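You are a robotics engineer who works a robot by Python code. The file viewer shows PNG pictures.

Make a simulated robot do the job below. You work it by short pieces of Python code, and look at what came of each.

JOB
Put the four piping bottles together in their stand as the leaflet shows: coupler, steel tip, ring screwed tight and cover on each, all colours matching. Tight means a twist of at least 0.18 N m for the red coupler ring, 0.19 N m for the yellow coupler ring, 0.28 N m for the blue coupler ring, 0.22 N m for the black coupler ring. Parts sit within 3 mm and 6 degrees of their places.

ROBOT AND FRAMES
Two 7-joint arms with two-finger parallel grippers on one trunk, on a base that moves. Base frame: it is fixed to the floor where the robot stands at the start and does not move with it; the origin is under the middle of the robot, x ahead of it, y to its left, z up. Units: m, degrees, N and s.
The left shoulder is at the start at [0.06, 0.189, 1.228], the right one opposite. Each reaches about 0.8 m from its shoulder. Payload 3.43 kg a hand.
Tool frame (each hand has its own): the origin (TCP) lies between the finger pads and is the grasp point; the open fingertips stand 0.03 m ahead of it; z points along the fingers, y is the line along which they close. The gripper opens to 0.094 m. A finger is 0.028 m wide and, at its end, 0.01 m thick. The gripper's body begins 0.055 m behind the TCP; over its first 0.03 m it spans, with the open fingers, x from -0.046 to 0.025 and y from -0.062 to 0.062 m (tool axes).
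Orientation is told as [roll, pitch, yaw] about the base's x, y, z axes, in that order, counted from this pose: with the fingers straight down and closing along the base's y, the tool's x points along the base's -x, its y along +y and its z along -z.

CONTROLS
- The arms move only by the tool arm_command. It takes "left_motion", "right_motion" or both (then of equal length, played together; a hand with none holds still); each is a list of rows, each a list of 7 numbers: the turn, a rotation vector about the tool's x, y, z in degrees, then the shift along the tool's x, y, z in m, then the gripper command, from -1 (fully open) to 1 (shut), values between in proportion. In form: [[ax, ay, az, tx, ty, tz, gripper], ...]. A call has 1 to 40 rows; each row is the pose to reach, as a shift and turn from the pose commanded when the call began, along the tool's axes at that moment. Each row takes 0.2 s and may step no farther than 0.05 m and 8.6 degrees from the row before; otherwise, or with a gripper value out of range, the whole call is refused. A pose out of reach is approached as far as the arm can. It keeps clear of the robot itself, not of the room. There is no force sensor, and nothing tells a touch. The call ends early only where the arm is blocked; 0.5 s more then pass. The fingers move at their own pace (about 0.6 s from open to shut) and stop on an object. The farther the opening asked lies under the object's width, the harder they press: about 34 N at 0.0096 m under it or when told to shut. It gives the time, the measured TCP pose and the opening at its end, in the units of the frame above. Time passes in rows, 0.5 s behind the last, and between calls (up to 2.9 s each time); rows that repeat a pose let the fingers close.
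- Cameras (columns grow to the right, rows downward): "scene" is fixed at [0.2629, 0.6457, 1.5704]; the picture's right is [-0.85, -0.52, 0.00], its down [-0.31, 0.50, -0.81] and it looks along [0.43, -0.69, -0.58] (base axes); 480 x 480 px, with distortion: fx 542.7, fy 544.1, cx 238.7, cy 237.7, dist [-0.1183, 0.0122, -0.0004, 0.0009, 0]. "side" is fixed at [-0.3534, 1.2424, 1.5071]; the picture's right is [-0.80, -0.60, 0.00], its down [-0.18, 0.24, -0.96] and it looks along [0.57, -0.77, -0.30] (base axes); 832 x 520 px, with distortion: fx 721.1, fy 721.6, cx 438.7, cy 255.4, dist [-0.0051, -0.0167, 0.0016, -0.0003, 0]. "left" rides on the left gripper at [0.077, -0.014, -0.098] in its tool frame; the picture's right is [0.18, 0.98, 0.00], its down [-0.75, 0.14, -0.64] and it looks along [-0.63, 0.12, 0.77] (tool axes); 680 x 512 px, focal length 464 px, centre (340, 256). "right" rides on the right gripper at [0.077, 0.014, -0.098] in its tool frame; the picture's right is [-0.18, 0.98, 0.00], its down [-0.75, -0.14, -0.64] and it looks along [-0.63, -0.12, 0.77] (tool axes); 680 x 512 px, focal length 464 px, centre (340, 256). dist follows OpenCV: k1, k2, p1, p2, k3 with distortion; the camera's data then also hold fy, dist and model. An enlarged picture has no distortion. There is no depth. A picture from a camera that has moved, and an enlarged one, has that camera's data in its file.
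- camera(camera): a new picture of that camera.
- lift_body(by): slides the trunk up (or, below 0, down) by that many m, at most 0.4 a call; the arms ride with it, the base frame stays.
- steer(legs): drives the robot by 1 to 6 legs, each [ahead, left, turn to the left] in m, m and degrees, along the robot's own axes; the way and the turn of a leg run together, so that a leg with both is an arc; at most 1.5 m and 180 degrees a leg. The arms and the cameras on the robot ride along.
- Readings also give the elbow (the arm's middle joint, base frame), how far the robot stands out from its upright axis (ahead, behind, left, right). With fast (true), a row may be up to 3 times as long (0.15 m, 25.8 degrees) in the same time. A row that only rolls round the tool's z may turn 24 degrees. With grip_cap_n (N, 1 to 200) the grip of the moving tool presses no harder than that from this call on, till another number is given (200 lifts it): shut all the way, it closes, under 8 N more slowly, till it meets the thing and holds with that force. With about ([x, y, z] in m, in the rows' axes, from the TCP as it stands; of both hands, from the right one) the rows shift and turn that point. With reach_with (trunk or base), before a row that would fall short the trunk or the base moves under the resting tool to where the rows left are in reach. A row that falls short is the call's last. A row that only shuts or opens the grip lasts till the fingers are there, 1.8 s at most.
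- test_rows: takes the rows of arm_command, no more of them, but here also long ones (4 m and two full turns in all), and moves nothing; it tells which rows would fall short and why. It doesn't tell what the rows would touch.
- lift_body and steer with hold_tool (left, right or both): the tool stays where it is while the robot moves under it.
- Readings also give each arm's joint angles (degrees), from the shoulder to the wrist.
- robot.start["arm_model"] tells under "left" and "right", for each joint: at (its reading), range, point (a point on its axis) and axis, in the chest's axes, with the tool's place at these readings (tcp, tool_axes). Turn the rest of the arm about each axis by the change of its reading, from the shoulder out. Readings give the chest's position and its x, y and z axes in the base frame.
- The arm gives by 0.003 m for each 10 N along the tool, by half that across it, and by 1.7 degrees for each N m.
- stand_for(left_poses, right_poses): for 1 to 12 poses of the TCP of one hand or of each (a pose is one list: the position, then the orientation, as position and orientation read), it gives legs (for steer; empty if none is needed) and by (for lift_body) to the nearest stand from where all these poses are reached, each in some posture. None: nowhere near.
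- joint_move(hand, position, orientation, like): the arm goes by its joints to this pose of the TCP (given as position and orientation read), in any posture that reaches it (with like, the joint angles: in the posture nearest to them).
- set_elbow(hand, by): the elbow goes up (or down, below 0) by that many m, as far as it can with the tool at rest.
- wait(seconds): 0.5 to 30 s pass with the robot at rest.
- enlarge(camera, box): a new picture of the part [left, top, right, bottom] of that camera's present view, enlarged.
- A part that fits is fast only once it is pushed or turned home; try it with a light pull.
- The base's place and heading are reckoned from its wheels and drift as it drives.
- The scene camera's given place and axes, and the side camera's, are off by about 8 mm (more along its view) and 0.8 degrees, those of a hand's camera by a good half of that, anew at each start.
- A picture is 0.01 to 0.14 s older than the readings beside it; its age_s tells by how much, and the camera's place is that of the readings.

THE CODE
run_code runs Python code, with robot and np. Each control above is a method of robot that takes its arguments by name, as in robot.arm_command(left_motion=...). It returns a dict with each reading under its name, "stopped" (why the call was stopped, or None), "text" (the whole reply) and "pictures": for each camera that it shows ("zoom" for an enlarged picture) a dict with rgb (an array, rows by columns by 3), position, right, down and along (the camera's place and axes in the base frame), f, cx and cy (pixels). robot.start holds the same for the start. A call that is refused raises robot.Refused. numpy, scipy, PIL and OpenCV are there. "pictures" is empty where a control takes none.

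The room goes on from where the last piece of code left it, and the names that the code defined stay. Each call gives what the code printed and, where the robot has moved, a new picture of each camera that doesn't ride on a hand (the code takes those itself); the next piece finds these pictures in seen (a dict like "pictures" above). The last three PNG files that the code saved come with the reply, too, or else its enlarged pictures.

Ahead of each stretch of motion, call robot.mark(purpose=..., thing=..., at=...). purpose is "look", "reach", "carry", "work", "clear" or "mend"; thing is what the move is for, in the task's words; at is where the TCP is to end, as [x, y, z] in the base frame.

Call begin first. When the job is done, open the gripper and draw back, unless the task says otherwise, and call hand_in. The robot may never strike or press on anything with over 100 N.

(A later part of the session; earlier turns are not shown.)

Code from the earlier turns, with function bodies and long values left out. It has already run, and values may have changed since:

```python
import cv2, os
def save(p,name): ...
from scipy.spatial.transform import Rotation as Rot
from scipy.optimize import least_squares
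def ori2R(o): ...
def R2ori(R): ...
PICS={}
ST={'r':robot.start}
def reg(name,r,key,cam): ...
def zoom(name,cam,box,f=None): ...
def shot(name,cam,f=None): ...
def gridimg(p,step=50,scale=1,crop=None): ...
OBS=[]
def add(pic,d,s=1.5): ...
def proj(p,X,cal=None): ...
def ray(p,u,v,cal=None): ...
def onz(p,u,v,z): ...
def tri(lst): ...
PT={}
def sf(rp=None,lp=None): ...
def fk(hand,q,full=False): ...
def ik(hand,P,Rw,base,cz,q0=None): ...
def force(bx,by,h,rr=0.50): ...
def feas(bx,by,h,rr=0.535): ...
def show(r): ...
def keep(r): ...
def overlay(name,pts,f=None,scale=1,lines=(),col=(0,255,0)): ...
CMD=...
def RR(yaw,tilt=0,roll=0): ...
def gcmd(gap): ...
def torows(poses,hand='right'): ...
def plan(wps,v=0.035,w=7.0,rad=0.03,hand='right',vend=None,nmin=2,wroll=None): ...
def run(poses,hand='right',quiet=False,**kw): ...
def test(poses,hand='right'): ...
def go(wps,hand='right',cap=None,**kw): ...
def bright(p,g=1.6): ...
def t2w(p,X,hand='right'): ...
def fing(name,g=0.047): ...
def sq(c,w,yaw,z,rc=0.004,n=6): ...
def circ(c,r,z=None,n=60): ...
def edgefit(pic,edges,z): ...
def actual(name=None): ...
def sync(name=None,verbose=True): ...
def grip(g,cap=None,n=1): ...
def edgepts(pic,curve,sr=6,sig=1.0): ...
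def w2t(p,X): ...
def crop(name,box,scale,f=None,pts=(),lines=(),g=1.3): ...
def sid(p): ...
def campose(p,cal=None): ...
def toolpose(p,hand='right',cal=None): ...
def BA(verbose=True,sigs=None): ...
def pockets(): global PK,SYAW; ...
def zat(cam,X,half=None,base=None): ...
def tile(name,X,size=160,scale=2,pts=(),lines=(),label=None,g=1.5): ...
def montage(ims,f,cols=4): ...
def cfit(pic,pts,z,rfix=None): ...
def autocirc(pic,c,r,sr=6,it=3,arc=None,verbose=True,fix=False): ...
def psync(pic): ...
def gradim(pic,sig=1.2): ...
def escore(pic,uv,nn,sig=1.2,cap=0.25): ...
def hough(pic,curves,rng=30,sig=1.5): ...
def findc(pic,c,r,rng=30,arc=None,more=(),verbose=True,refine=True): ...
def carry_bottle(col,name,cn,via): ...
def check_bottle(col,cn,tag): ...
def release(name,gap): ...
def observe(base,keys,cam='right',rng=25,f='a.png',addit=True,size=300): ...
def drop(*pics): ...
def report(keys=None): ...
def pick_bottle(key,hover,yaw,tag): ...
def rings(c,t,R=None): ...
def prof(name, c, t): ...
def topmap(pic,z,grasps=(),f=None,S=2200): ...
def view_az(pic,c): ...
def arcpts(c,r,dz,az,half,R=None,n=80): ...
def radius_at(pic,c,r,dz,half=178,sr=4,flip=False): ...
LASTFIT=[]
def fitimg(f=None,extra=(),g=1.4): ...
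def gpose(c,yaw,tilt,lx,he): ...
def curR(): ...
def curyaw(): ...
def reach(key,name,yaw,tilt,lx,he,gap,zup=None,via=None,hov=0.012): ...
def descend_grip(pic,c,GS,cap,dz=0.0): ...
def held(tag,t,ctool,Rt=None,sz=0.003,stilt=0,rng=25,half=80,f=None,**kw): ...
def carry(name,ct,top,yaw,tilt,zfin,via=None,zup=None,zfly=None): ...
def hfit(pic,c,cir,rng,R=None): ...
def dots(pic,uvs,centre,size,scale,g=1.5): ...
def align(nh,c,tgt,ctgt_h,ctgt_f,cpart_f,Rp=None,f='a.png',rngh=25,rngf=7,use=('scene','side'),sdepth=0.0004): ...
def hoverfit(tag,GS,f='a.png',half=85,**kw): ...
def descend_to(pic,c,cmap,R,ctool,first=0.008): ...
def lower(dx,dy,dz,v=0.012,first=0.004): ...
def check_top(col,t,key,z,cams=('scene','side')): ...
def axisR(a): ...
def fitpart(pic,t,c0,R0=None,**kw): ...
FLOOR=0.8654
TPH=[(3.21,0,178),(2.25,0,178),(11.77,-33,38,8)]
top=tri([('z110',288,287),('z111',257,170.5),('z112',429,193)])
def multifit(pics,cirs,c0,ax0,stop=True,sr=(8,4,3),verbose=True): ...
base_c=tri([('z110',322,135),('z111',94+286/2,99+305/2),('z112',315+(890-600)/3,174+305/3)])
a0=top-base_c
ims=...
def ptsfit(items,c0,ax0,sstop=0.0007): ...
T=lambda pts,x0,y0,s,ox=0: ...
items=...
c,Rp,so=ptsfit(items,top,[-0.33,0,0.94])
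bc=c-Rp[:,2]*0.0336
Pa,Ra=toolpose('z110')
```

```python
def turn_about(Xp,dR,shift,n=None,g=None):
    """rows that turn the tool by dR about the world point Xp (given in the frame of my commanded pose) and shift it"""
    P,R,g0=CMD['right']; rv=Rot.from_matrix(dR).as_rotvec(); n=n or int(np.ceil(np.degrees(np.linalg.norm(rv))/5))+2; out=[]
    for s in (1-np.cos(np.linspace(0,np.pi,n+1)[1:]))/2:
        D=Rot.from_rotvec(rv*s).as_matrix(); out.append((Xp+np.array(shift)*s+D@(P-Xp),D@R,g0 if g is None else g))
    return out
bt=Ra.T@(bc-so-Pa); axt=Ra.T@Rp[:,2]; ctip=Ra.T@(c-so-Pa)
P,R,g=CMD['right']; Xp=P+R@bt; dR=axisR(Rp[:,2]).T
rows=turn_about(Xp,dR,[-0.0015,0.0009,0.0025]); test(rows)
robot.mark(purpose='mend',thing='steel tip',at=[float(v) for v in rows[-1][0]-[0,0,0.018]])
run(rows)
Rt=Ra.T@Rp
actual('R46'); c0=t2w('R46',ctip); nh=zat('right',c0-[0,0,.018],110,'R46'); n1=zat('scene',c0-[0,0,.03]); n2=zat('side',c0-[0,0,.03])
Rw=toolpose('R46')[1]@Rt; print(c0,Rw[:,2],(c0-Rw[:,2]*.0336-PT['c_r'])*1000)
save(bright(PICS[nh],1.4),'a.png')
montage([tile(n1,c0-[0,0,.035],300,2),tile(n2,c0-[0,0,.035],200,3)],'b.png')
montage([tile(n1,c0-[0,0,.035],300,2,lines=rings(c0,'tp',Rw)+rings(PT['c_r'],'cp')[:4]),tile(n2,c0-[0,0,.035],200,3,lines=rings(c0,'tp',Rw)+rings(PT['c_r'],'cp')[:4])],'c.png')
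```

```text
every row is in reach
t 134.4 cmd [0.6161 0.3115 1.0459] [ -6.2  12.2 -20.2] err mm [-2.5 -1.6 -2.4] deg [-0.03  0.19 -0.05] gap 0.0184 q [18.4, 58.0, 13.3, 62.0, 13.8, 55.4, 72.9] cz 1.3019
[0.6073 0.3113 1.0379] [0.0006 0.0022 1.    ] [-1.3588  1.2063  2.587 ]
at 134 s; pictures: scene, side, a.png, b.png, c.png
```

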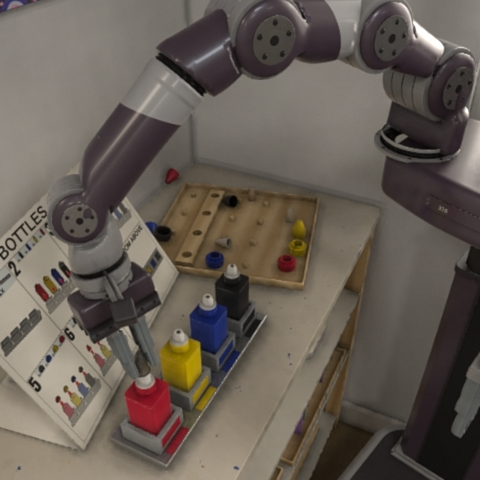

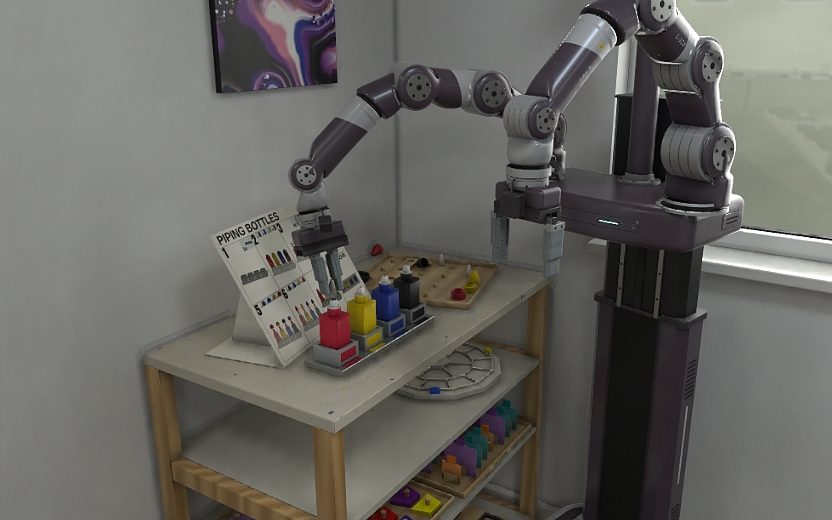

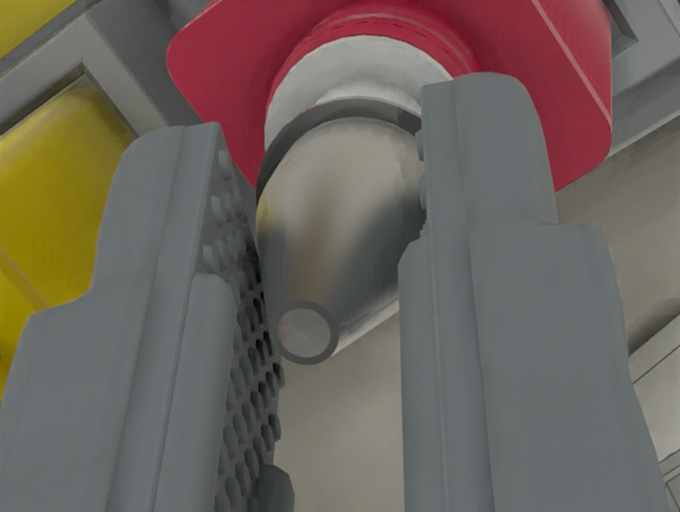

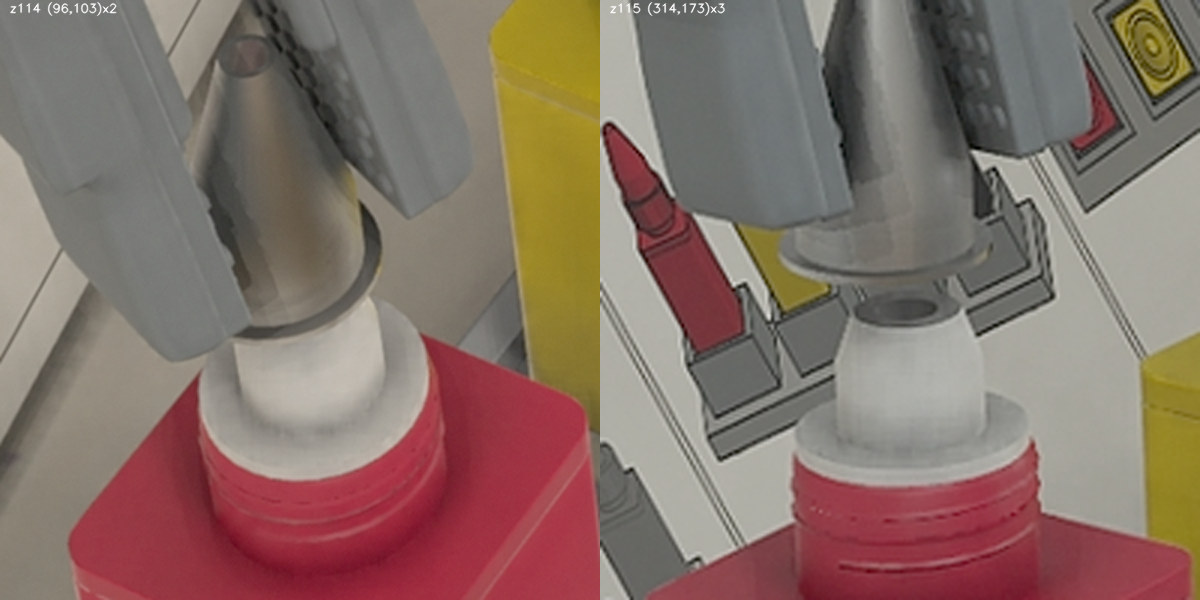

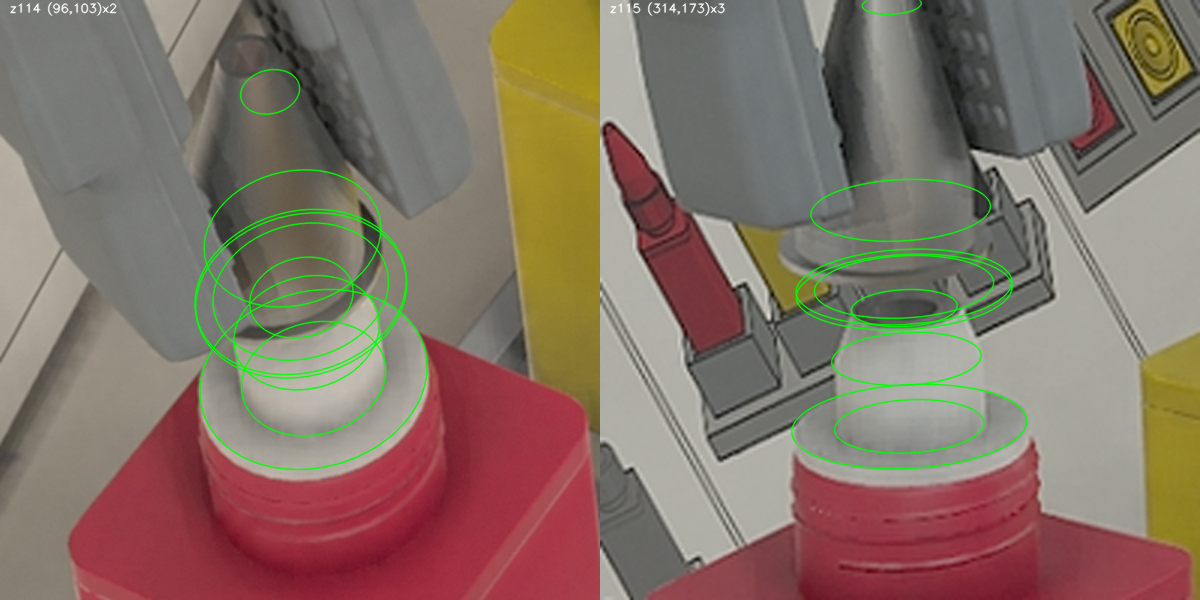

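```python
def to1x(pic,u,v):
    p=PICS[pic]; return ((u-p['cx'])/p['f']*463.5+340,(v-p['cy'])/p['f']*463.5+256)
print(to1x('z110',288,287),to1x(nh,307,332),'fingers',to1x('z110',402,38),to1x(nh,421,86))
print(toolpose('R46'),PICS['R46']['right_p'],ST['r']['right_position'])
items=[(nh,3.21,0,[(276,332),(338,332),(307,301),(307,364)]),(nh,11.77,-33,[(256,205),(261,165),(280,131),(308,109),(350,98),(390,102),(418,114)]),
 (n1,3.21,0,T([(218,57),(274,55),(246,34),(246,79)],96,103,2)),(n1,11.77,-33,T([(252,338),(290,335),(325,323),(355,303),(377,275),(382,245),(372,215)],96,103,2)),
 (n2,11.77,-33,T([(778,252),(790,266),(830,277),(880,279),(930,273),(975,260),(993,245)],314,173,3,600))]
c,Rp,so=ptsfit(items,c0+[0,0,.004],[0,0,1],0.001)
bc=c-Rp[:,2]*0.0336; print('base centre',bc,(bc-PT['c_r'])*1000)
montage([tile(nh,c-so-Rp[:,2]*.018,400,1.2,lines=rings(c-so,'tp',Rp)+rings(PT['c_r']-so,'cp')[3:4]),tile(n1,bc,300,1.6,lines=rings(c,'tp',Rp)+rings(PT['c_r'],'cp')[:4]),tile(n2,bc,240,2,lines=rings(c,'tp',Rp)+rings(PT['c_r'],'cp')[:4])],'a.png')
```

```text
(316.1892929433936, 223.5190898303902) (316.29976916620035, 223.64318690542808) fingers (353.07000767781113, 142.96384448942558) (353.26045747062113, 143.88591214325686)
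(array([0.6135, 0.3125, 1.044 ]), array([[-0.9168,  0.3207, -0.2381],
       [ 0.3373,  0.9409, -0.0312],
       [ 0.214 , -0.1089, -0.9707]])) [0.6136 0.3099 1.0435] [0.6136, 0.3099, 1.0435]
c [0.6097 0.3117 1.0426] axis [-0.0013  0.0046  1.    ] stop [ 2.87 -0.22  2.85] rms 1.47
base centre [0.6098 0.3116 1.009 ] [1.1013 1.5666 7.2621]
at 134 s; pictures: a.png
```

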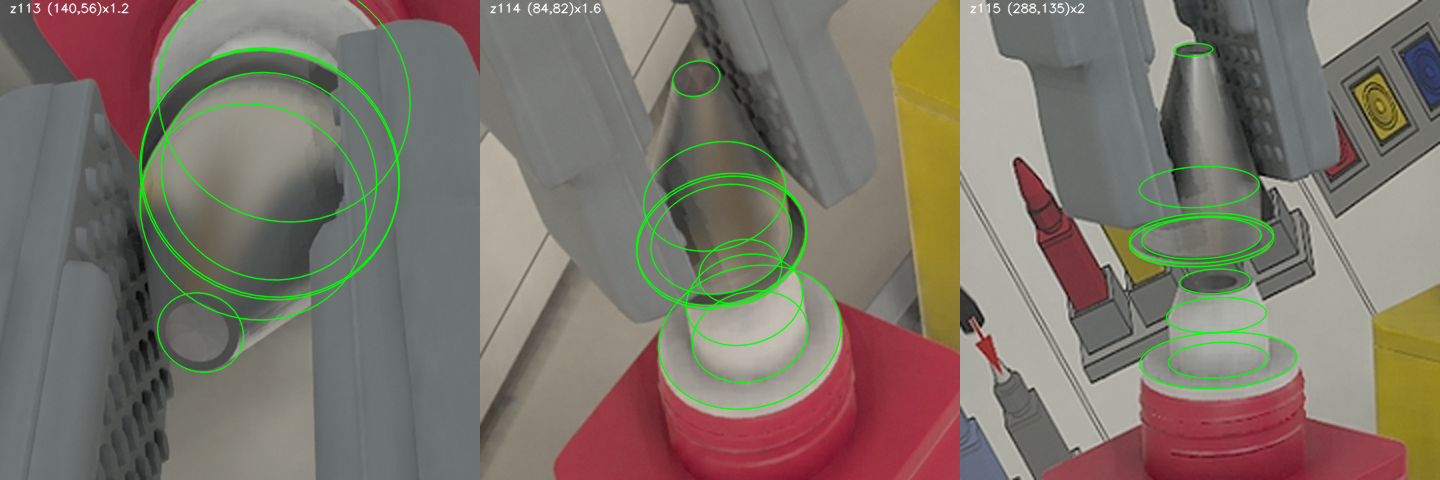

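```python
robot.mark(purpose='carry',thing='steel tip',at=[float(v) for v in CMD['right'][0]+[-0.0012,-0.0015,-0.0213]])
lower(-0.0012,-0.0015,0.0213,v=0.006,first=0.003)
actual('R47'); c0=np.r_[PT['c_r'][:2],1.0213]; nh=zat('right',c0-[0,0,.018],110,'R47'); n1=zat('scene',c0-[0,0,.02]); n2=zat('side',c0-[0,0,.02])
save(bright(PICS[nh],1.4),'a.png')
montage([tile(n1,c0-[0,0,.025],300,2),tile(n2,c0-[0,0,.025],200,3)],'b.png')
zoom('m_s2','scene',[130,155,215,240],'c.png');None
```

```text
t 135.9 cmd [0.6149 0.31   1.0246] [ -6.2  12.2 -20.2] err mm [-3.4  0.3  2.4] deg [-0.03  0.19 -0.05] gap 0.0184 q [18.4, 60.0, 13.2, 61.9, 14.1, 53.6, 72.3] cz 1.302
at 136 s; pictures: scene, side, a.png, b.png, c.png
```

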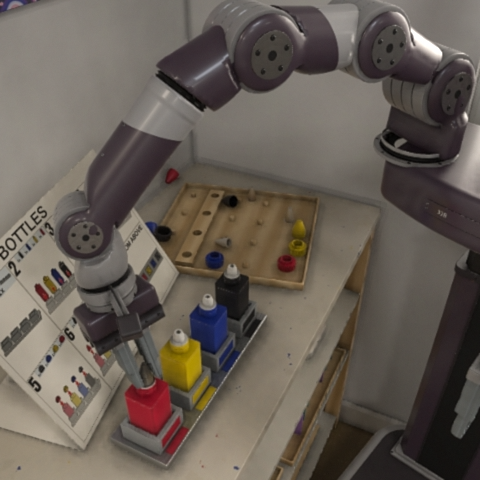

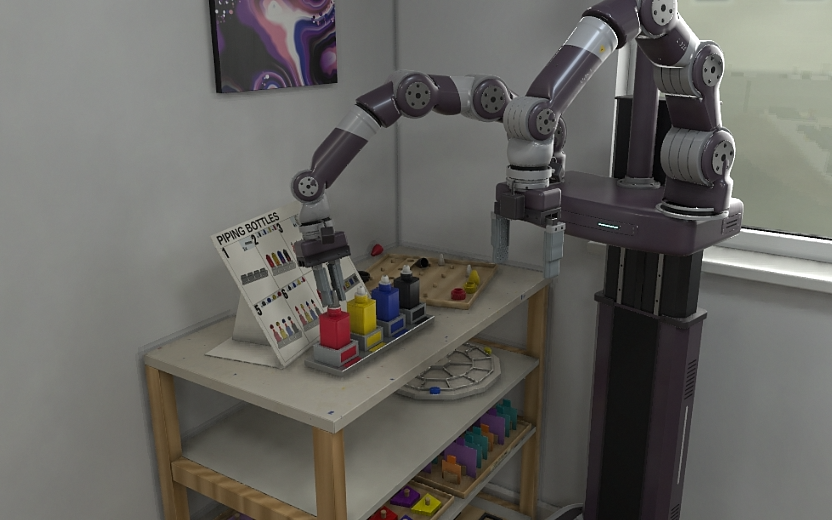

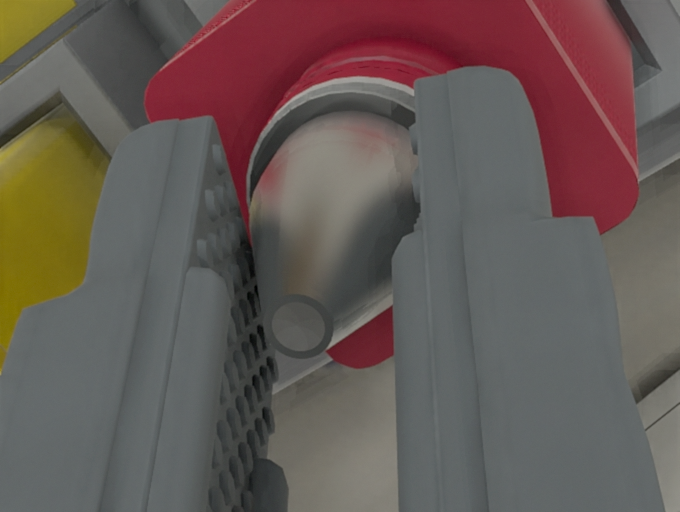

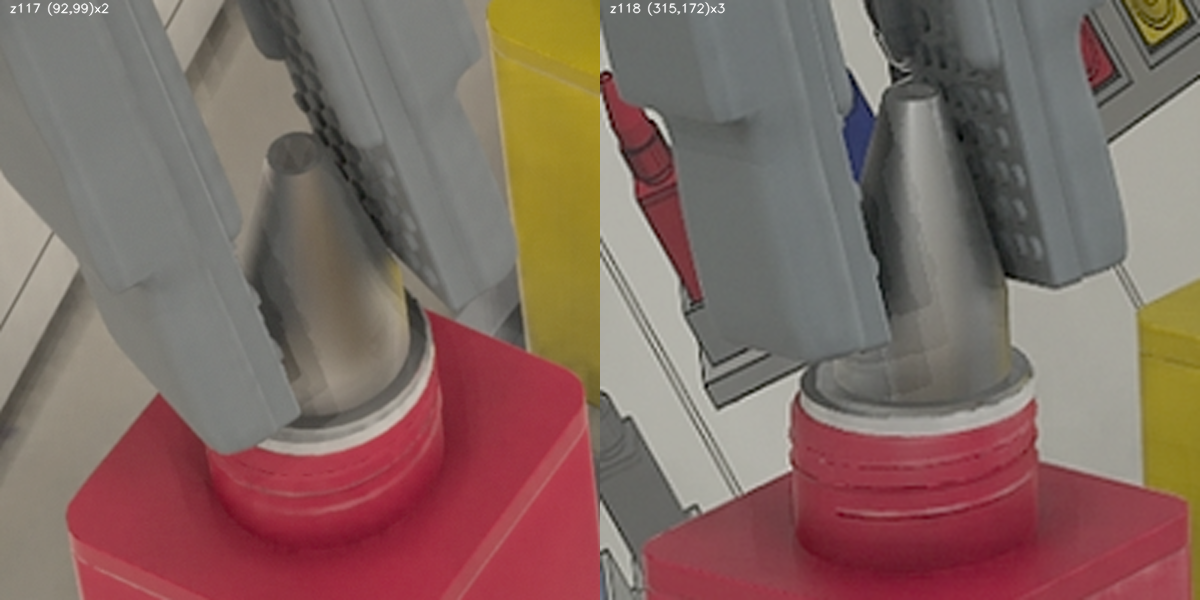

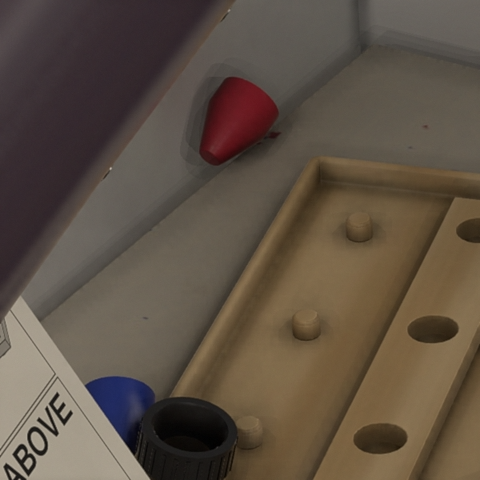

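```python
shot('S47','scene'); shot('D47','side')
d=np.abs(PICS['D47']['rgb'].astype(int)-PICS['D0']['rgb'].astype(int)).max(2)[170:400,190:560]; save(cv2.resize(np.clip(d*5,0,255).astype(np.uint8),None,fx=3,fy=3,interpolation=cv2.INTER_NEAREST),'a.png')
zoom('m_s3','scene',[135,160,335,320],'b.png'); zoom('m_d3','side',[345,225,455,294],'c.png')
FL=onz('m_s1',386,333,0.8768); FR=onz('m_s1',433,94,0.8768); BR=onz('m_s2',316,160,0.8768); print(FL,FR,BR,(FL+BR)/2,np.degrees(np.arctan2(*(FL-FR)[[1,0]]))-90)
print('was',[0.6752,-0.0927],'centre',(np.array([0.673,-0.091])+[1.016,-0.409])/2)
for k,s_,d_ in [('tp1',(352,121),(607,194)),('tp4',(245,64),(472,141)),('cv_y',(378,159),(631,222)),('rg_y',(373,219),(611,285)),('rg_r',(343,262),(554,316))]:
    X=onz('m_s1',*s_,PT[k][2]); print(k,X,tri([('m_s1',*s_),('m_d1',*d_)])); PT[k]=X
PT['rg_b']=onz('m_s1',141,251,PT['rg_b'][2]); print(PT['rg_b'])
print('red cover',tri([('m_s2',211,156),('m_d1',133,146)]),tri([('m_s2',250,103),('m_d1',169,112)]))
print('black cover mouth',tri([('m_s1',193,103),('m_d1',388,184)]),'black ring',tri([('m_s2',188,429),('m_d1',88,237)]))
```

```text
[ 0.5744 -0.1024  0.8768] [ 0.6835 -0.4055  0.8768] [ 0.9969 -0.2896  0.8768] [ 0.7856 -0.196   0.8768] 19.804591761741733
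was [0.6752, -0.0927] centre [ 0.8445 -0.25  ]
tp1 [ 0.7068 -0.2986  0.899 ] [ 0.7072 -0.2987  0.8985]
tp4 [ 0.8263 -0.3285  0.8993] [ 0.8263 -0.3291  0.8991]
cv_y [ 0.6621 -0.257   0.9019] [ 0.6618 -0.2563  0.9023]
rg_y [ 0.6376 -0.2036  0.8868] [ 0.6385 -0.2051  0.8854]
rg_r [ 0.6317 -0.1451  0.8868] [ 0.6319 -0.1449  0.8867]
[ 0.7621 -0.0769  0.8868]
red cover [ 1.0547 -0.2848  0.8631] [ 1.0516 -0.3133  0.8787]
black cover mouth [ 0.8431 -0.2719  0.8839] black ring [ 0.8989 -0.079   0.891 ]
at 136 s; pictures: a.png, b.png, c.png
```

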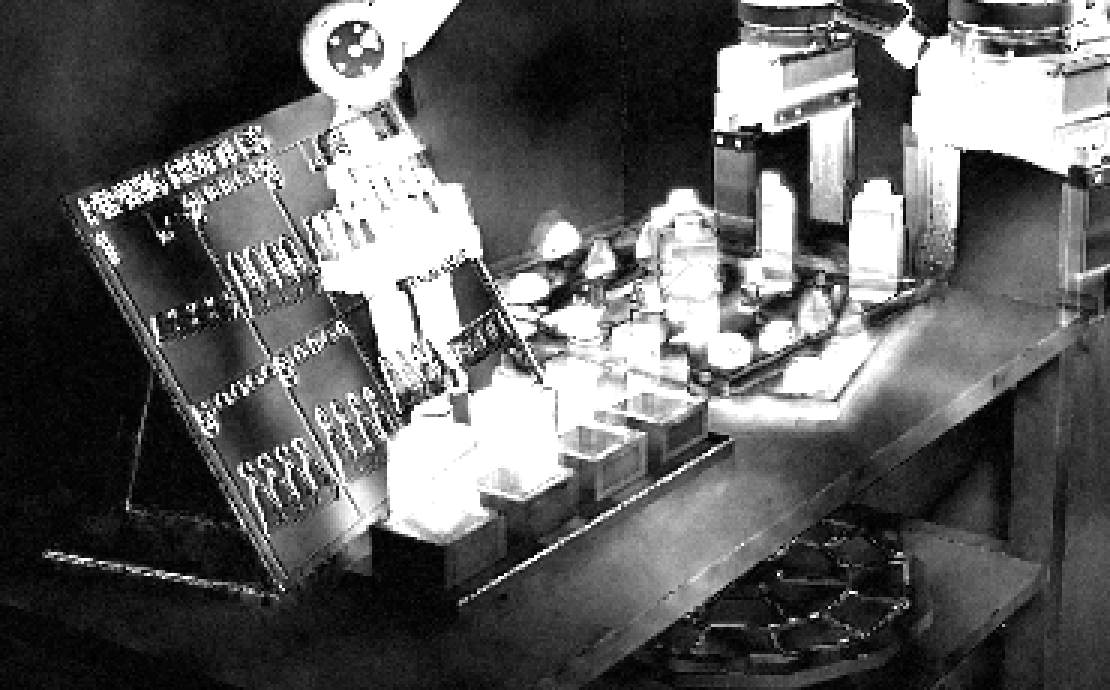

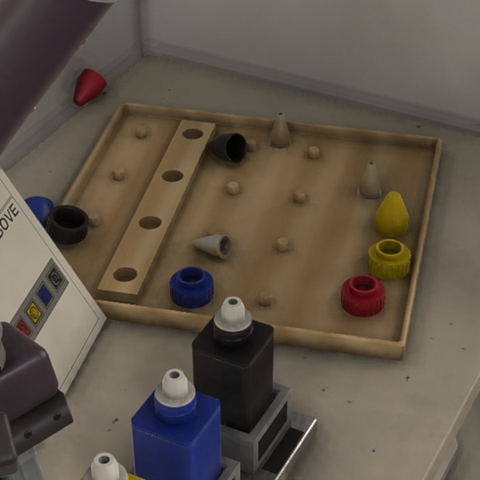

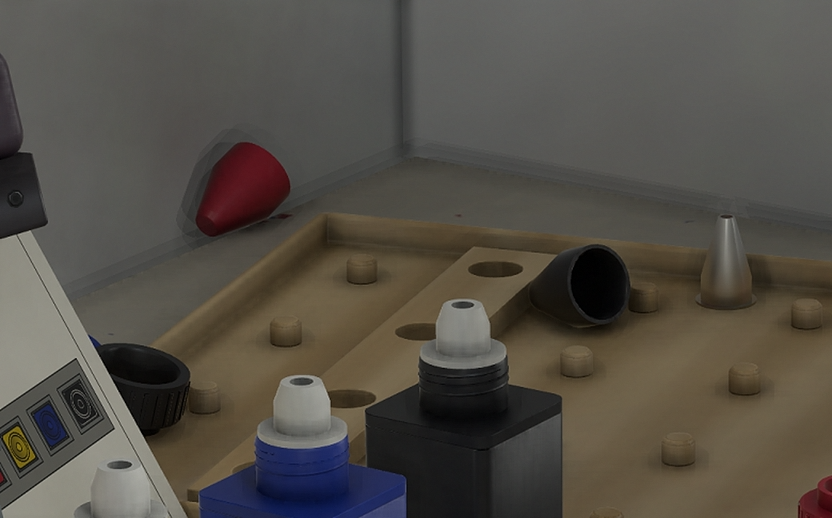

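```python
OBS[:]=[o for o in OBS]   # old tray observations stay for the calibration only
PT0={k:v.copy() for k,v in PT.items()}
release('steel tip',0.036)
P,R,g=CMD['right']
GS=dict(key='tp1',name='steel tip',yaw=-30,tilt=0,lx=0.0,he=FLOOR+0.0055,gap=0.034)
pl=reach(**GS,zup=1.078,via=[((0.70,0.02,1.075),RR(-25),None)],hov=0.008); test(pl); run(pl)
n,c=hoverfit('R48',GS,stilt=5,half=100); shot('tmp','right','b.png')
montage(check_top('r','tp','t_r',1.0213),'c.png')
```

```text
t 136.7 cmd [0.6149 0.31   1.0246] [ -6.2  12.2 -20.2] err mm [-2.  -1.6  0.7] deg [-0.25  0.17 -0.01] gap 0.0355 q [18.4, 60.2, 13.3, 61.8, 14.1, 53.6, 72.3] cz 1.3019
every row is in reach
t 141.3 cmd [ 0.7068 -0.2986  0.937 ] [  0.   0. -30.] err mm [-1.6 -1.4  2.2] deg [0.1  0.17 0.2 ] gap 0.0345 q [109.5, 45.7, 35.3, 95.7, 0.1, 3.4, 0.7] cz 1.3122
z119 tp [ 0.7067 -0.2977  0.9   ] d mm [-0.08  0.91  1.  ] tilt [-0.3 -0.2] med px 0.47 inl 0.96
z120 tp [0.6077 0.3091 1.0213] d mm [-0.45 -1.1  -0.01] tilt [-0. -0.] med px 0.47 inl 0.71
at 141 s; pictures: scene, side, a.png, b.png, c.png
```

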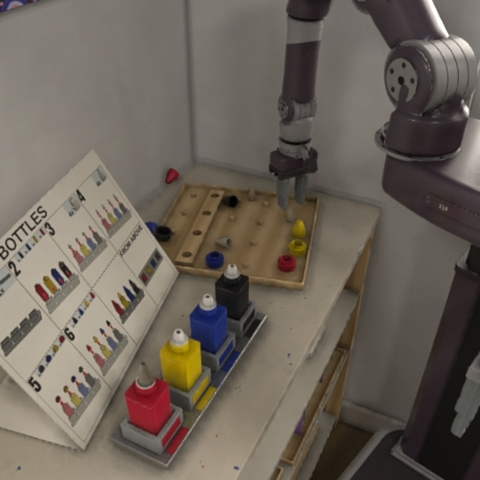

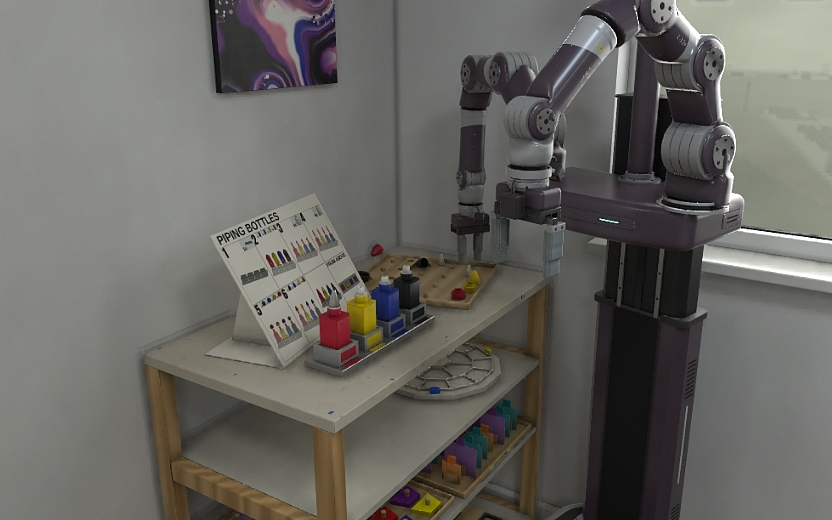

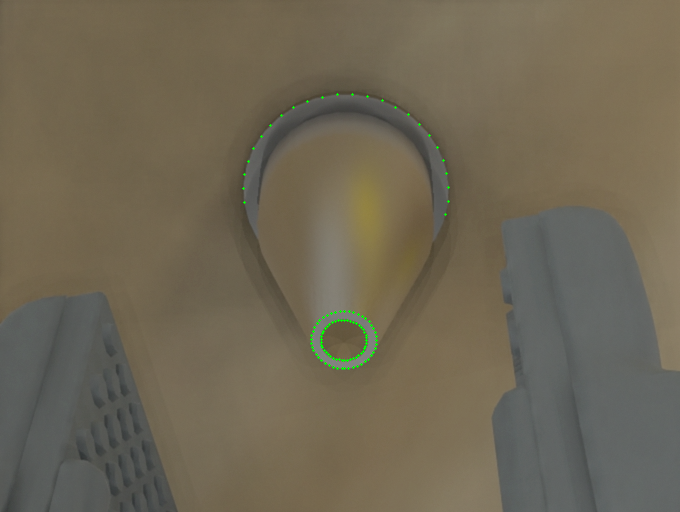

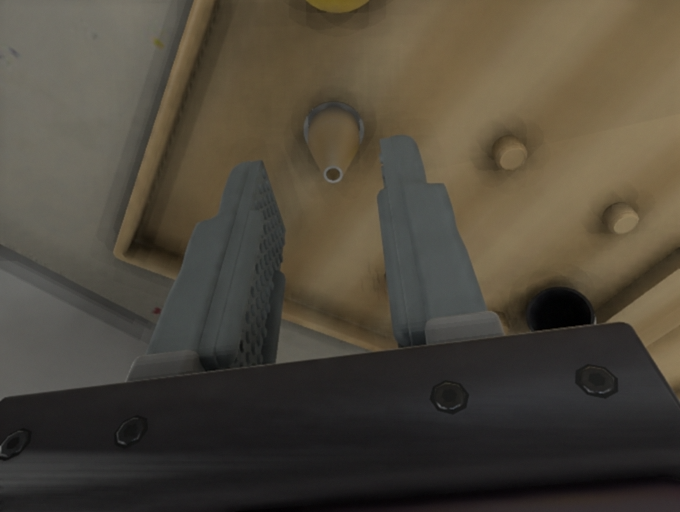

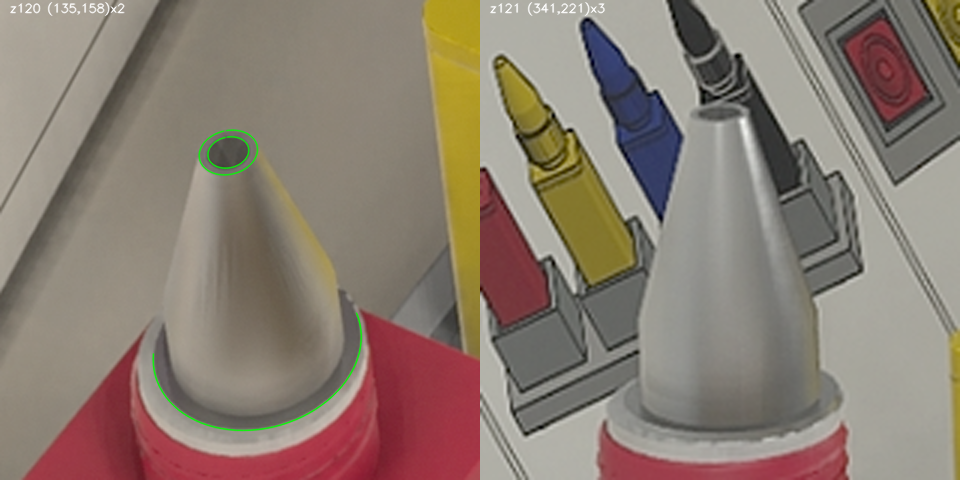

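```python
Rt=np.diag([-1.,1,-1])
def pick_tip(n,c,GS,tag):
    descend_grip(n,c,GS,15)
    n,c,ct=held(tag,'tp',[GS['lx'],0,0.03-(0.8989-GS['he'])],Rt,f='a.png',stilt=3,half=100,sz=0.002,cir=[(3.21,0,178),(2.25,0,178),(11.77,-33,70,10)])
    assert abs(ct[1])<0.003 and 0.0002<ct[2]<0.0042,ct
    grip(1.0,cap=15); assert 0.017<ST['r']['right_finger_gap']<0.021
    n,c,ct=held(tag+'g','tp',ct*[1,0,1],Rt,stilt=3,half=100,sz=0.0005,cir=TPH); return ct
def tip_over(col,ct,tag,yaw=-25,via=None):
    cr=PT['c_'+col]
    run(carry('steel tip',ct,[cr[0],cr[1],1.0017+0.005+0.0336],yaw,0,1.0213,via=via or [((0.70,cr[1]-0.16,1.075),None,None)],zfly=1.07))
    n,c,ct=held(tag,'tp',ct,Rt,f='b.png',stilt=4,half=110,sz=0.0005,cir=TPH); Rp=LASTFIT[3]; print(Rp[:,2])
    Xp,Xt=align(n,c,cr,[(13,-14,50),(13,-15.6,50)],[(13,-14,75),(13,-15.6,75)],[(11.77,-33,40,30),(3.21,0,170)],Rp,f='c.png')
    print('mouth - coupler top',((Xp-Rp[:,2]*0.0336-Xt)*1000).round(2)); return ct,Xp-Rp[:,2]*0.0336-Xt
ct=pick_tip(n,c,GS,'R49')
ct,dd=tip_over('y',ct,'R50')
```

```text
move mm [  0.65   0.94 -37.91]
t 142.8 cmd [ 0.7068 -0.2986  0.9009] [  0.   0. -30.] err mm [ 0.2 -0.7 -2. ] deg [0.01 0.22 0.2 ] gap 0.0345 q [109.4, 51.9, 37.8, 88.6, -0.1, 1.8, 1.0] cz 1.31
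z122 tp [ 0.7071 -0.2974  0.8997] d mm [-0.16  0.74  1.55] tilt [-0.2 -0.2] med px 0.51 inl 0.74
in tool mm [0.51 0.56 0.45]
t 143.9 cmd [ 0.7068 -0.2986  0.9009] [  0.   0. -30.] err mm [-0.3 -0.2 -2.2] deg [0.2  0.35 0.2 ] gap 0.019 q [109.3, 52.0, 37.9, 88.5, -1.1, 2.0, 2.1] cz 1.31
z123 tp [ 0.7065 -0.2989  0.8994] d mm [ 0.52 -1.    0.34] tilt [ 0.7 -0. ] med px 0.99 inl 0.58
in tool mm [-0.43 -0.62  0.11]
t 148.1 cmd [0.6164 0.2249 1.0404] [  0.   0. -25.] err mm [-2.2  0.3  0.2] deg [0. 0. 0.] gap 0.019 q [18.5, 39.1, 25.5, 88.4, -0.1, 26.9, 87.1] cz 1.31
z124 tp [0.6148 0.2238 1.04  ] d mm [-0.04  0.05  0.09] tilt [ 0.8 -0.8] med px 0.64 inl 0.7
in tool mm [-0.38 -0.59  0.02]
[-0.015  -0.0166  0.9997]
hand only: part-target mm [-4.73 -0.46 38.34]
joint:     part-target mm [-3.   -0.55 37.5 ] target [0.617  0.2246 1.0018] stop [-0.99  0.43 -0.39  0.45] res [-5.8 -4.6 -5.5 -3.6  5.8  3.7 -2.1  0.9  2.8 -0.7]
mouth - coupler top [-2.5   0.    3.91]
at 148 s; pictures: scene, side, a.png, b.png, c.png
```

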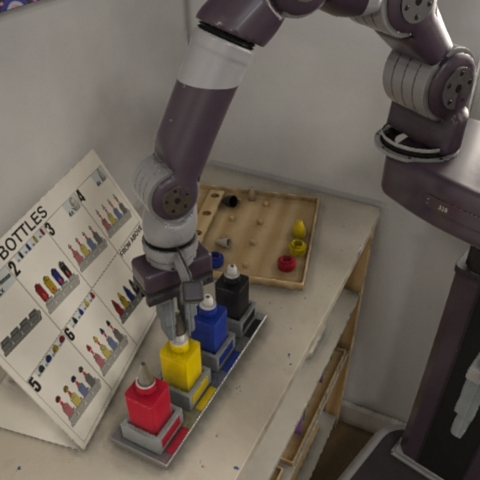

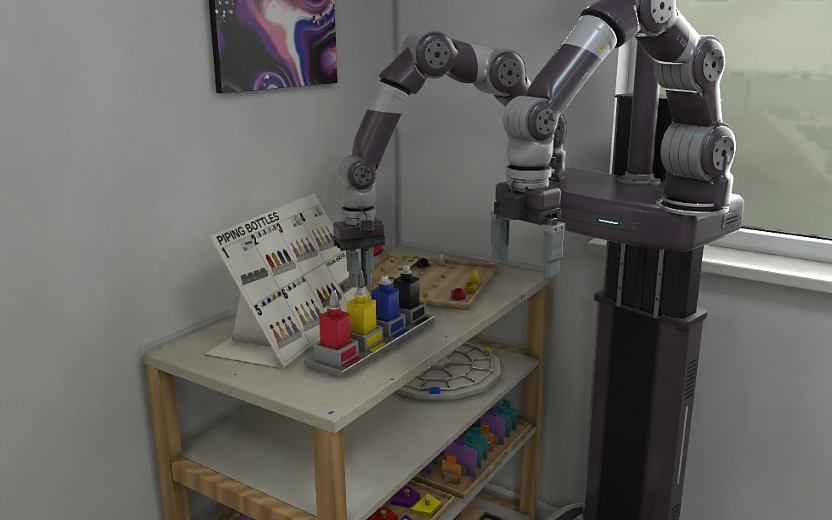

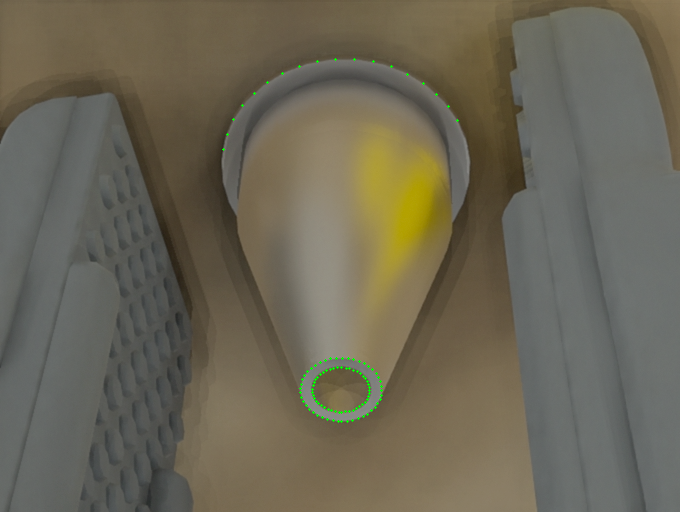

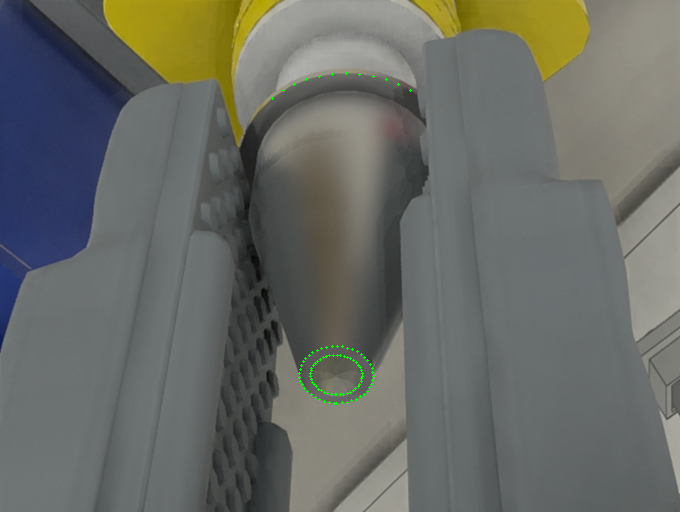

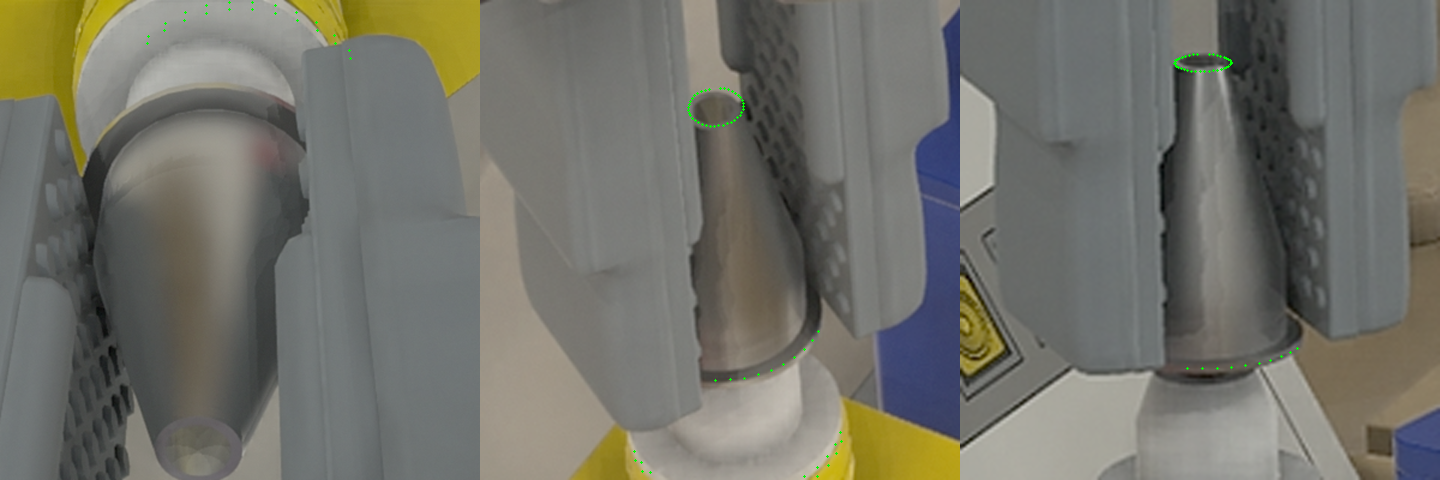

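```python
def align(tag,c,tgt,ctgt_h,ctgt_f,cpart_f,Rp=None,f='c.png',rngh=30,rngf=7,use=('scene','side'),sdepth=0.0004,look=-0.012,half=90):
    ims=[]; obs=[]; nh=zat('right',tgt+[0,0,look],half,tag)
    uvt,cv1,sc=hfit(nh,tgt,ctgt_h,rngh); ims.append(dots(nh,cv1,proj(nh,tgt+[0,0,look]),400,1.2)); obs.append((nh,'t',uvt,1.5))
    for cam in use:
        n=zat(cam,(c+tgt)/2+[0,0,-0.008]); ut,cv1,s1=hfit(n,tgt,ctgt_f,rngf); up,cv2_,s2=hfit(n,c,cpart_f,rngf+5,Rp)
        obs+=[(n,'t',ut,0.7),(n,'p',up,0.8)]
        al=np.concatenate(cv1+cv2_); sz=int(min(470,max(np.ptp(al,axis=0))+50)); ims.append(dots(n,cv1+cv2_,(al.min(0)+al.max(0))/2,sz,480/sz))
    o=campose(PICS[nh])[1]; los=(c-o)/np.linalg.norm(c-o)
    def un(x): return c+x[0:3]+los*x[3], tgt+x[4:7]
    def fn(x):
        Xp,Xt=un(x); r=[x[0:3]/0.001,[x[3]/sdepth],x[4:7]/[0.001,0.001,0.0004],x[7:]/0.7]
        for n,w,uv,s in obs:
            X=Xp if w=='p' else Xt
            if n==nh: r.append((proj(n,X-x[0:3])-uv)/s)
            else: k=7+2*use.index(PICS[n]['cam']); r.append((proj(n,X)+x[k:k+2]-uv)/s)
        return np.concatenate(r)
    s=least_squares(fn,np.zeros(7+2*len(use)),x_scale=[1e-3]*7+[1]*(2*len(use))); Xp,Xt=un(s.x)
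    th=onz(nh,*uvt,tgt[2]); print('hand only: part-target mm',((c-th)*1000).round(2))
    print('joint:     part-target mm',((Xp-Xt)*1000).round(2),'target',Xt.round(4),'stop',(s.x[:4]*1000).round(2),'res',s.fun[-2*len(obs):].round(1))
    if f: montage(ims,f)
    return Xp,Xt
def tip_align(col,ct,tag):
    cr=PT['c_'+col]
    n,c,ct=held(tag,'tp',ct,Rt,stilt=4,half=110,sz=0.0005,cir=TPH); Rp=LASTFIT[3]; print(Rp[:,2])
    Xp,Xt=align(tag,c,cr,[(13,-14,60,10),(13,-15.6,50,10)],[(13,-14,75),(13,-15.6,75)],[(11.77,-33,40,30),(3.21,0,170)],Rp)
    dd=Xp-Rp[:,2]*0.0336-Xt; print('mouth - coupler top',(dd*1000).round(2)); return ct,dd
ct,dd=tip_align('y',ct,'R50')
```

```text
z127 tp [0.6147 0.2239 1.0401] d mm [-0.06  0.05  0.09] tilt [ 0.8 -0.9] med px 0.7 inl 0.7
in tool mm [-0.3  -0.57 -0.08]
[-0.0159 -0.0156  0.9998]
hand only: part-target mm [-0.68  0.23 38.43]
joint:     part-target mm [-0.13 -0.53 36.61] target [0.6163 0.2241 1.002 ] stop [ 1.38 -0.23 -1.44  0.06] res [ 1.9  1.4  2.3  1.  -2.  -1.   0.9  0.6 -1.6 -0.6]
mouth - coupler top [ 0.4  -0.01  3.02]
at 148 s; pictures: c.png
```

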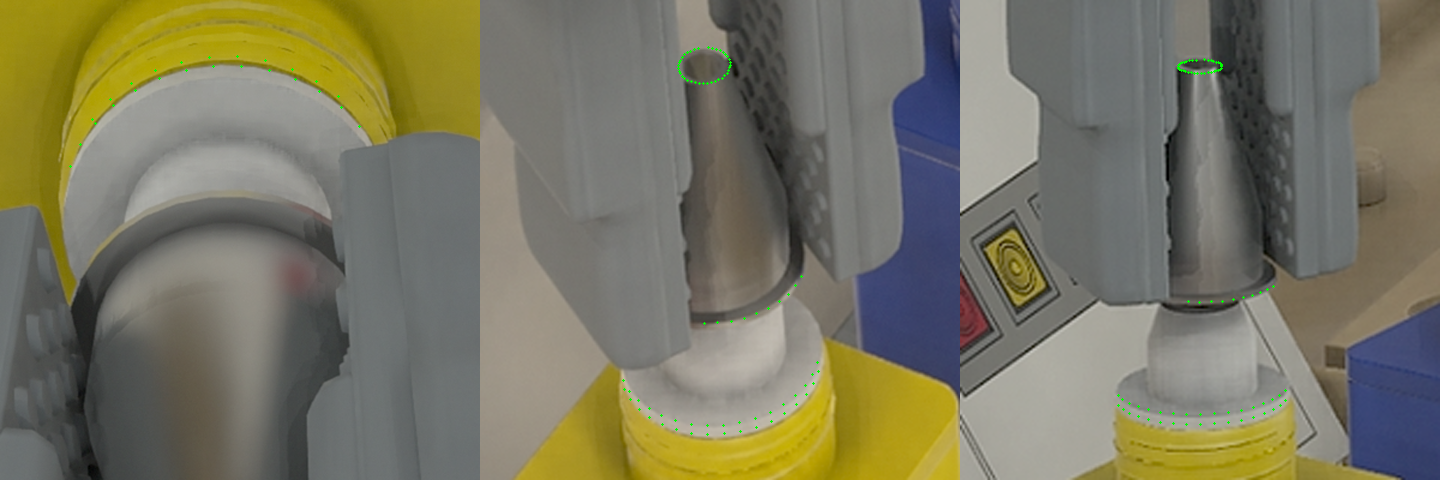

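```python
def seat_view(col,z,f='b.png'):
    c0=np.r_[PT['c_'+col][:2],z]; n1=zat('scene',c0-[0,0,.02]); n2=zat('side',c0-[0,0,.02])
    ims=[tile(n1,c0-[0,0,.025],300,1.6),tile(n2,c0-[0,0,.025],200,2.4)]
    shot('tmp','right'); nh=zat('right',c0-[0,0,.025],110,'tmp'); ims.append(tile(nh,c0-[0,0,.025],480,1)); montage(ims,f)
lower(-0.0003,0.0,0.0175,v=0.006,first=0.002)
seat_view('y',1.0213)
```

```text
t 149.6 cmd [0.6161 0.2249 1.0229] [  0.   0. -25.] err mm [-2.2  1.9 -1.2] deg [-0.04 -0.09 -0.  ] gap 0.019 q [18.3, 41.8, 26.0, 86.7, -0.1, 25.4, 87.3] cz 1.31
at 150 s; pictures: scene, side, b.png
```

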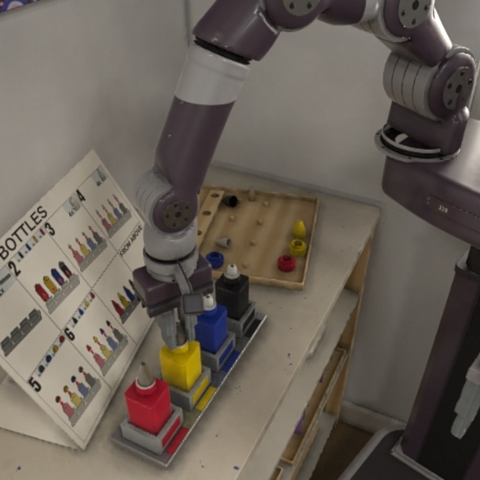

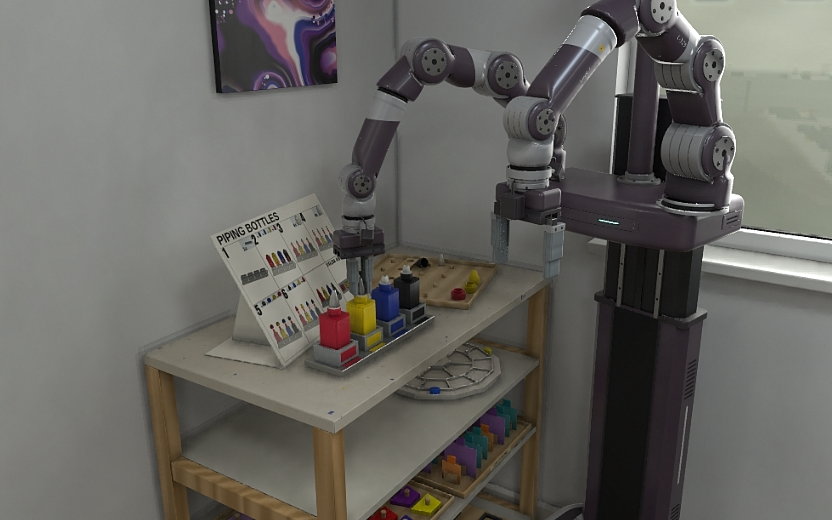

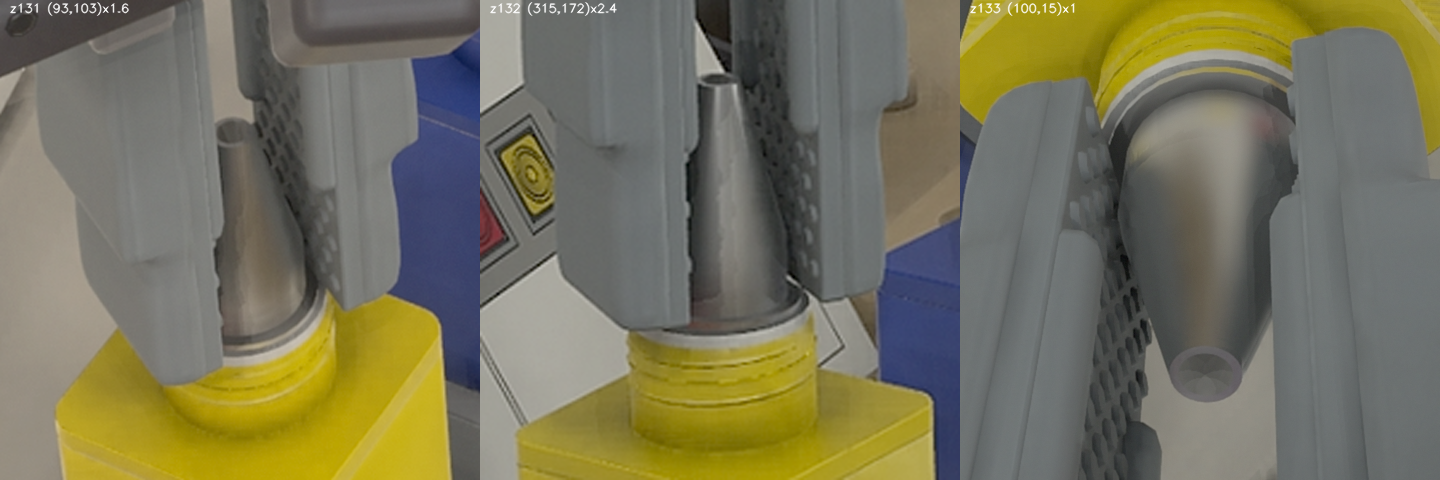

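```python
release('steel tip',0.034)
GS=dict(key='tp4',name='steel tip',yaw=-69.5,tilt=0,lx=-0.001,he=FLOOR+0.006,gap=0.031)
pl=reach(**GS,zup=1.075,via=[((0.73,-0.04,1.065),RR(-45),None)],hov=0.008); run(pl)
n,c=hoverfit('R51',GS,stilt=5,half=100); shot('tmp','right','b.png')
montage(check_top('y','tp','t_y',1.0213),'c.png')
```

```text
t 150.1 cmd [0.6161 0.2249 1.0229] [  0.   0. -25.] err mm [-2.3  2.  -1.9] deg [-0.09  0.04 -0.  ] gap 0.0339 q [18.4, 41.8, 25.9, 86.7, -0.1, 25.5, 87.2] cz 1.31
t 154.5 cmd [ 0.8259 -0.3276  0.9373] [  0.    0.  -69.5] err mm [-1.1  0.5 -1.2] deg [ 0.05  0.44 -0.1 ] gap 0.0311 q [105.3, 59.6, 24.8, 70.3, 0.0, 25.5, 44.9] cz 1.3096
z134 tp [ 0.828  -0.3288  0.9002] d mm [ 1.77 -0.26  0.96] tilt [0.3 0.1] med px 0.49 inl 0.93
z135 tp [0.6157 0.2236 1.0213] d mm [ 0.26 -1.18 -0.01] tilt [-0. -0.] med px 0.49 inl 0.65
at 155 s; pictures: scene, side, a.png, b.png, c.png
```

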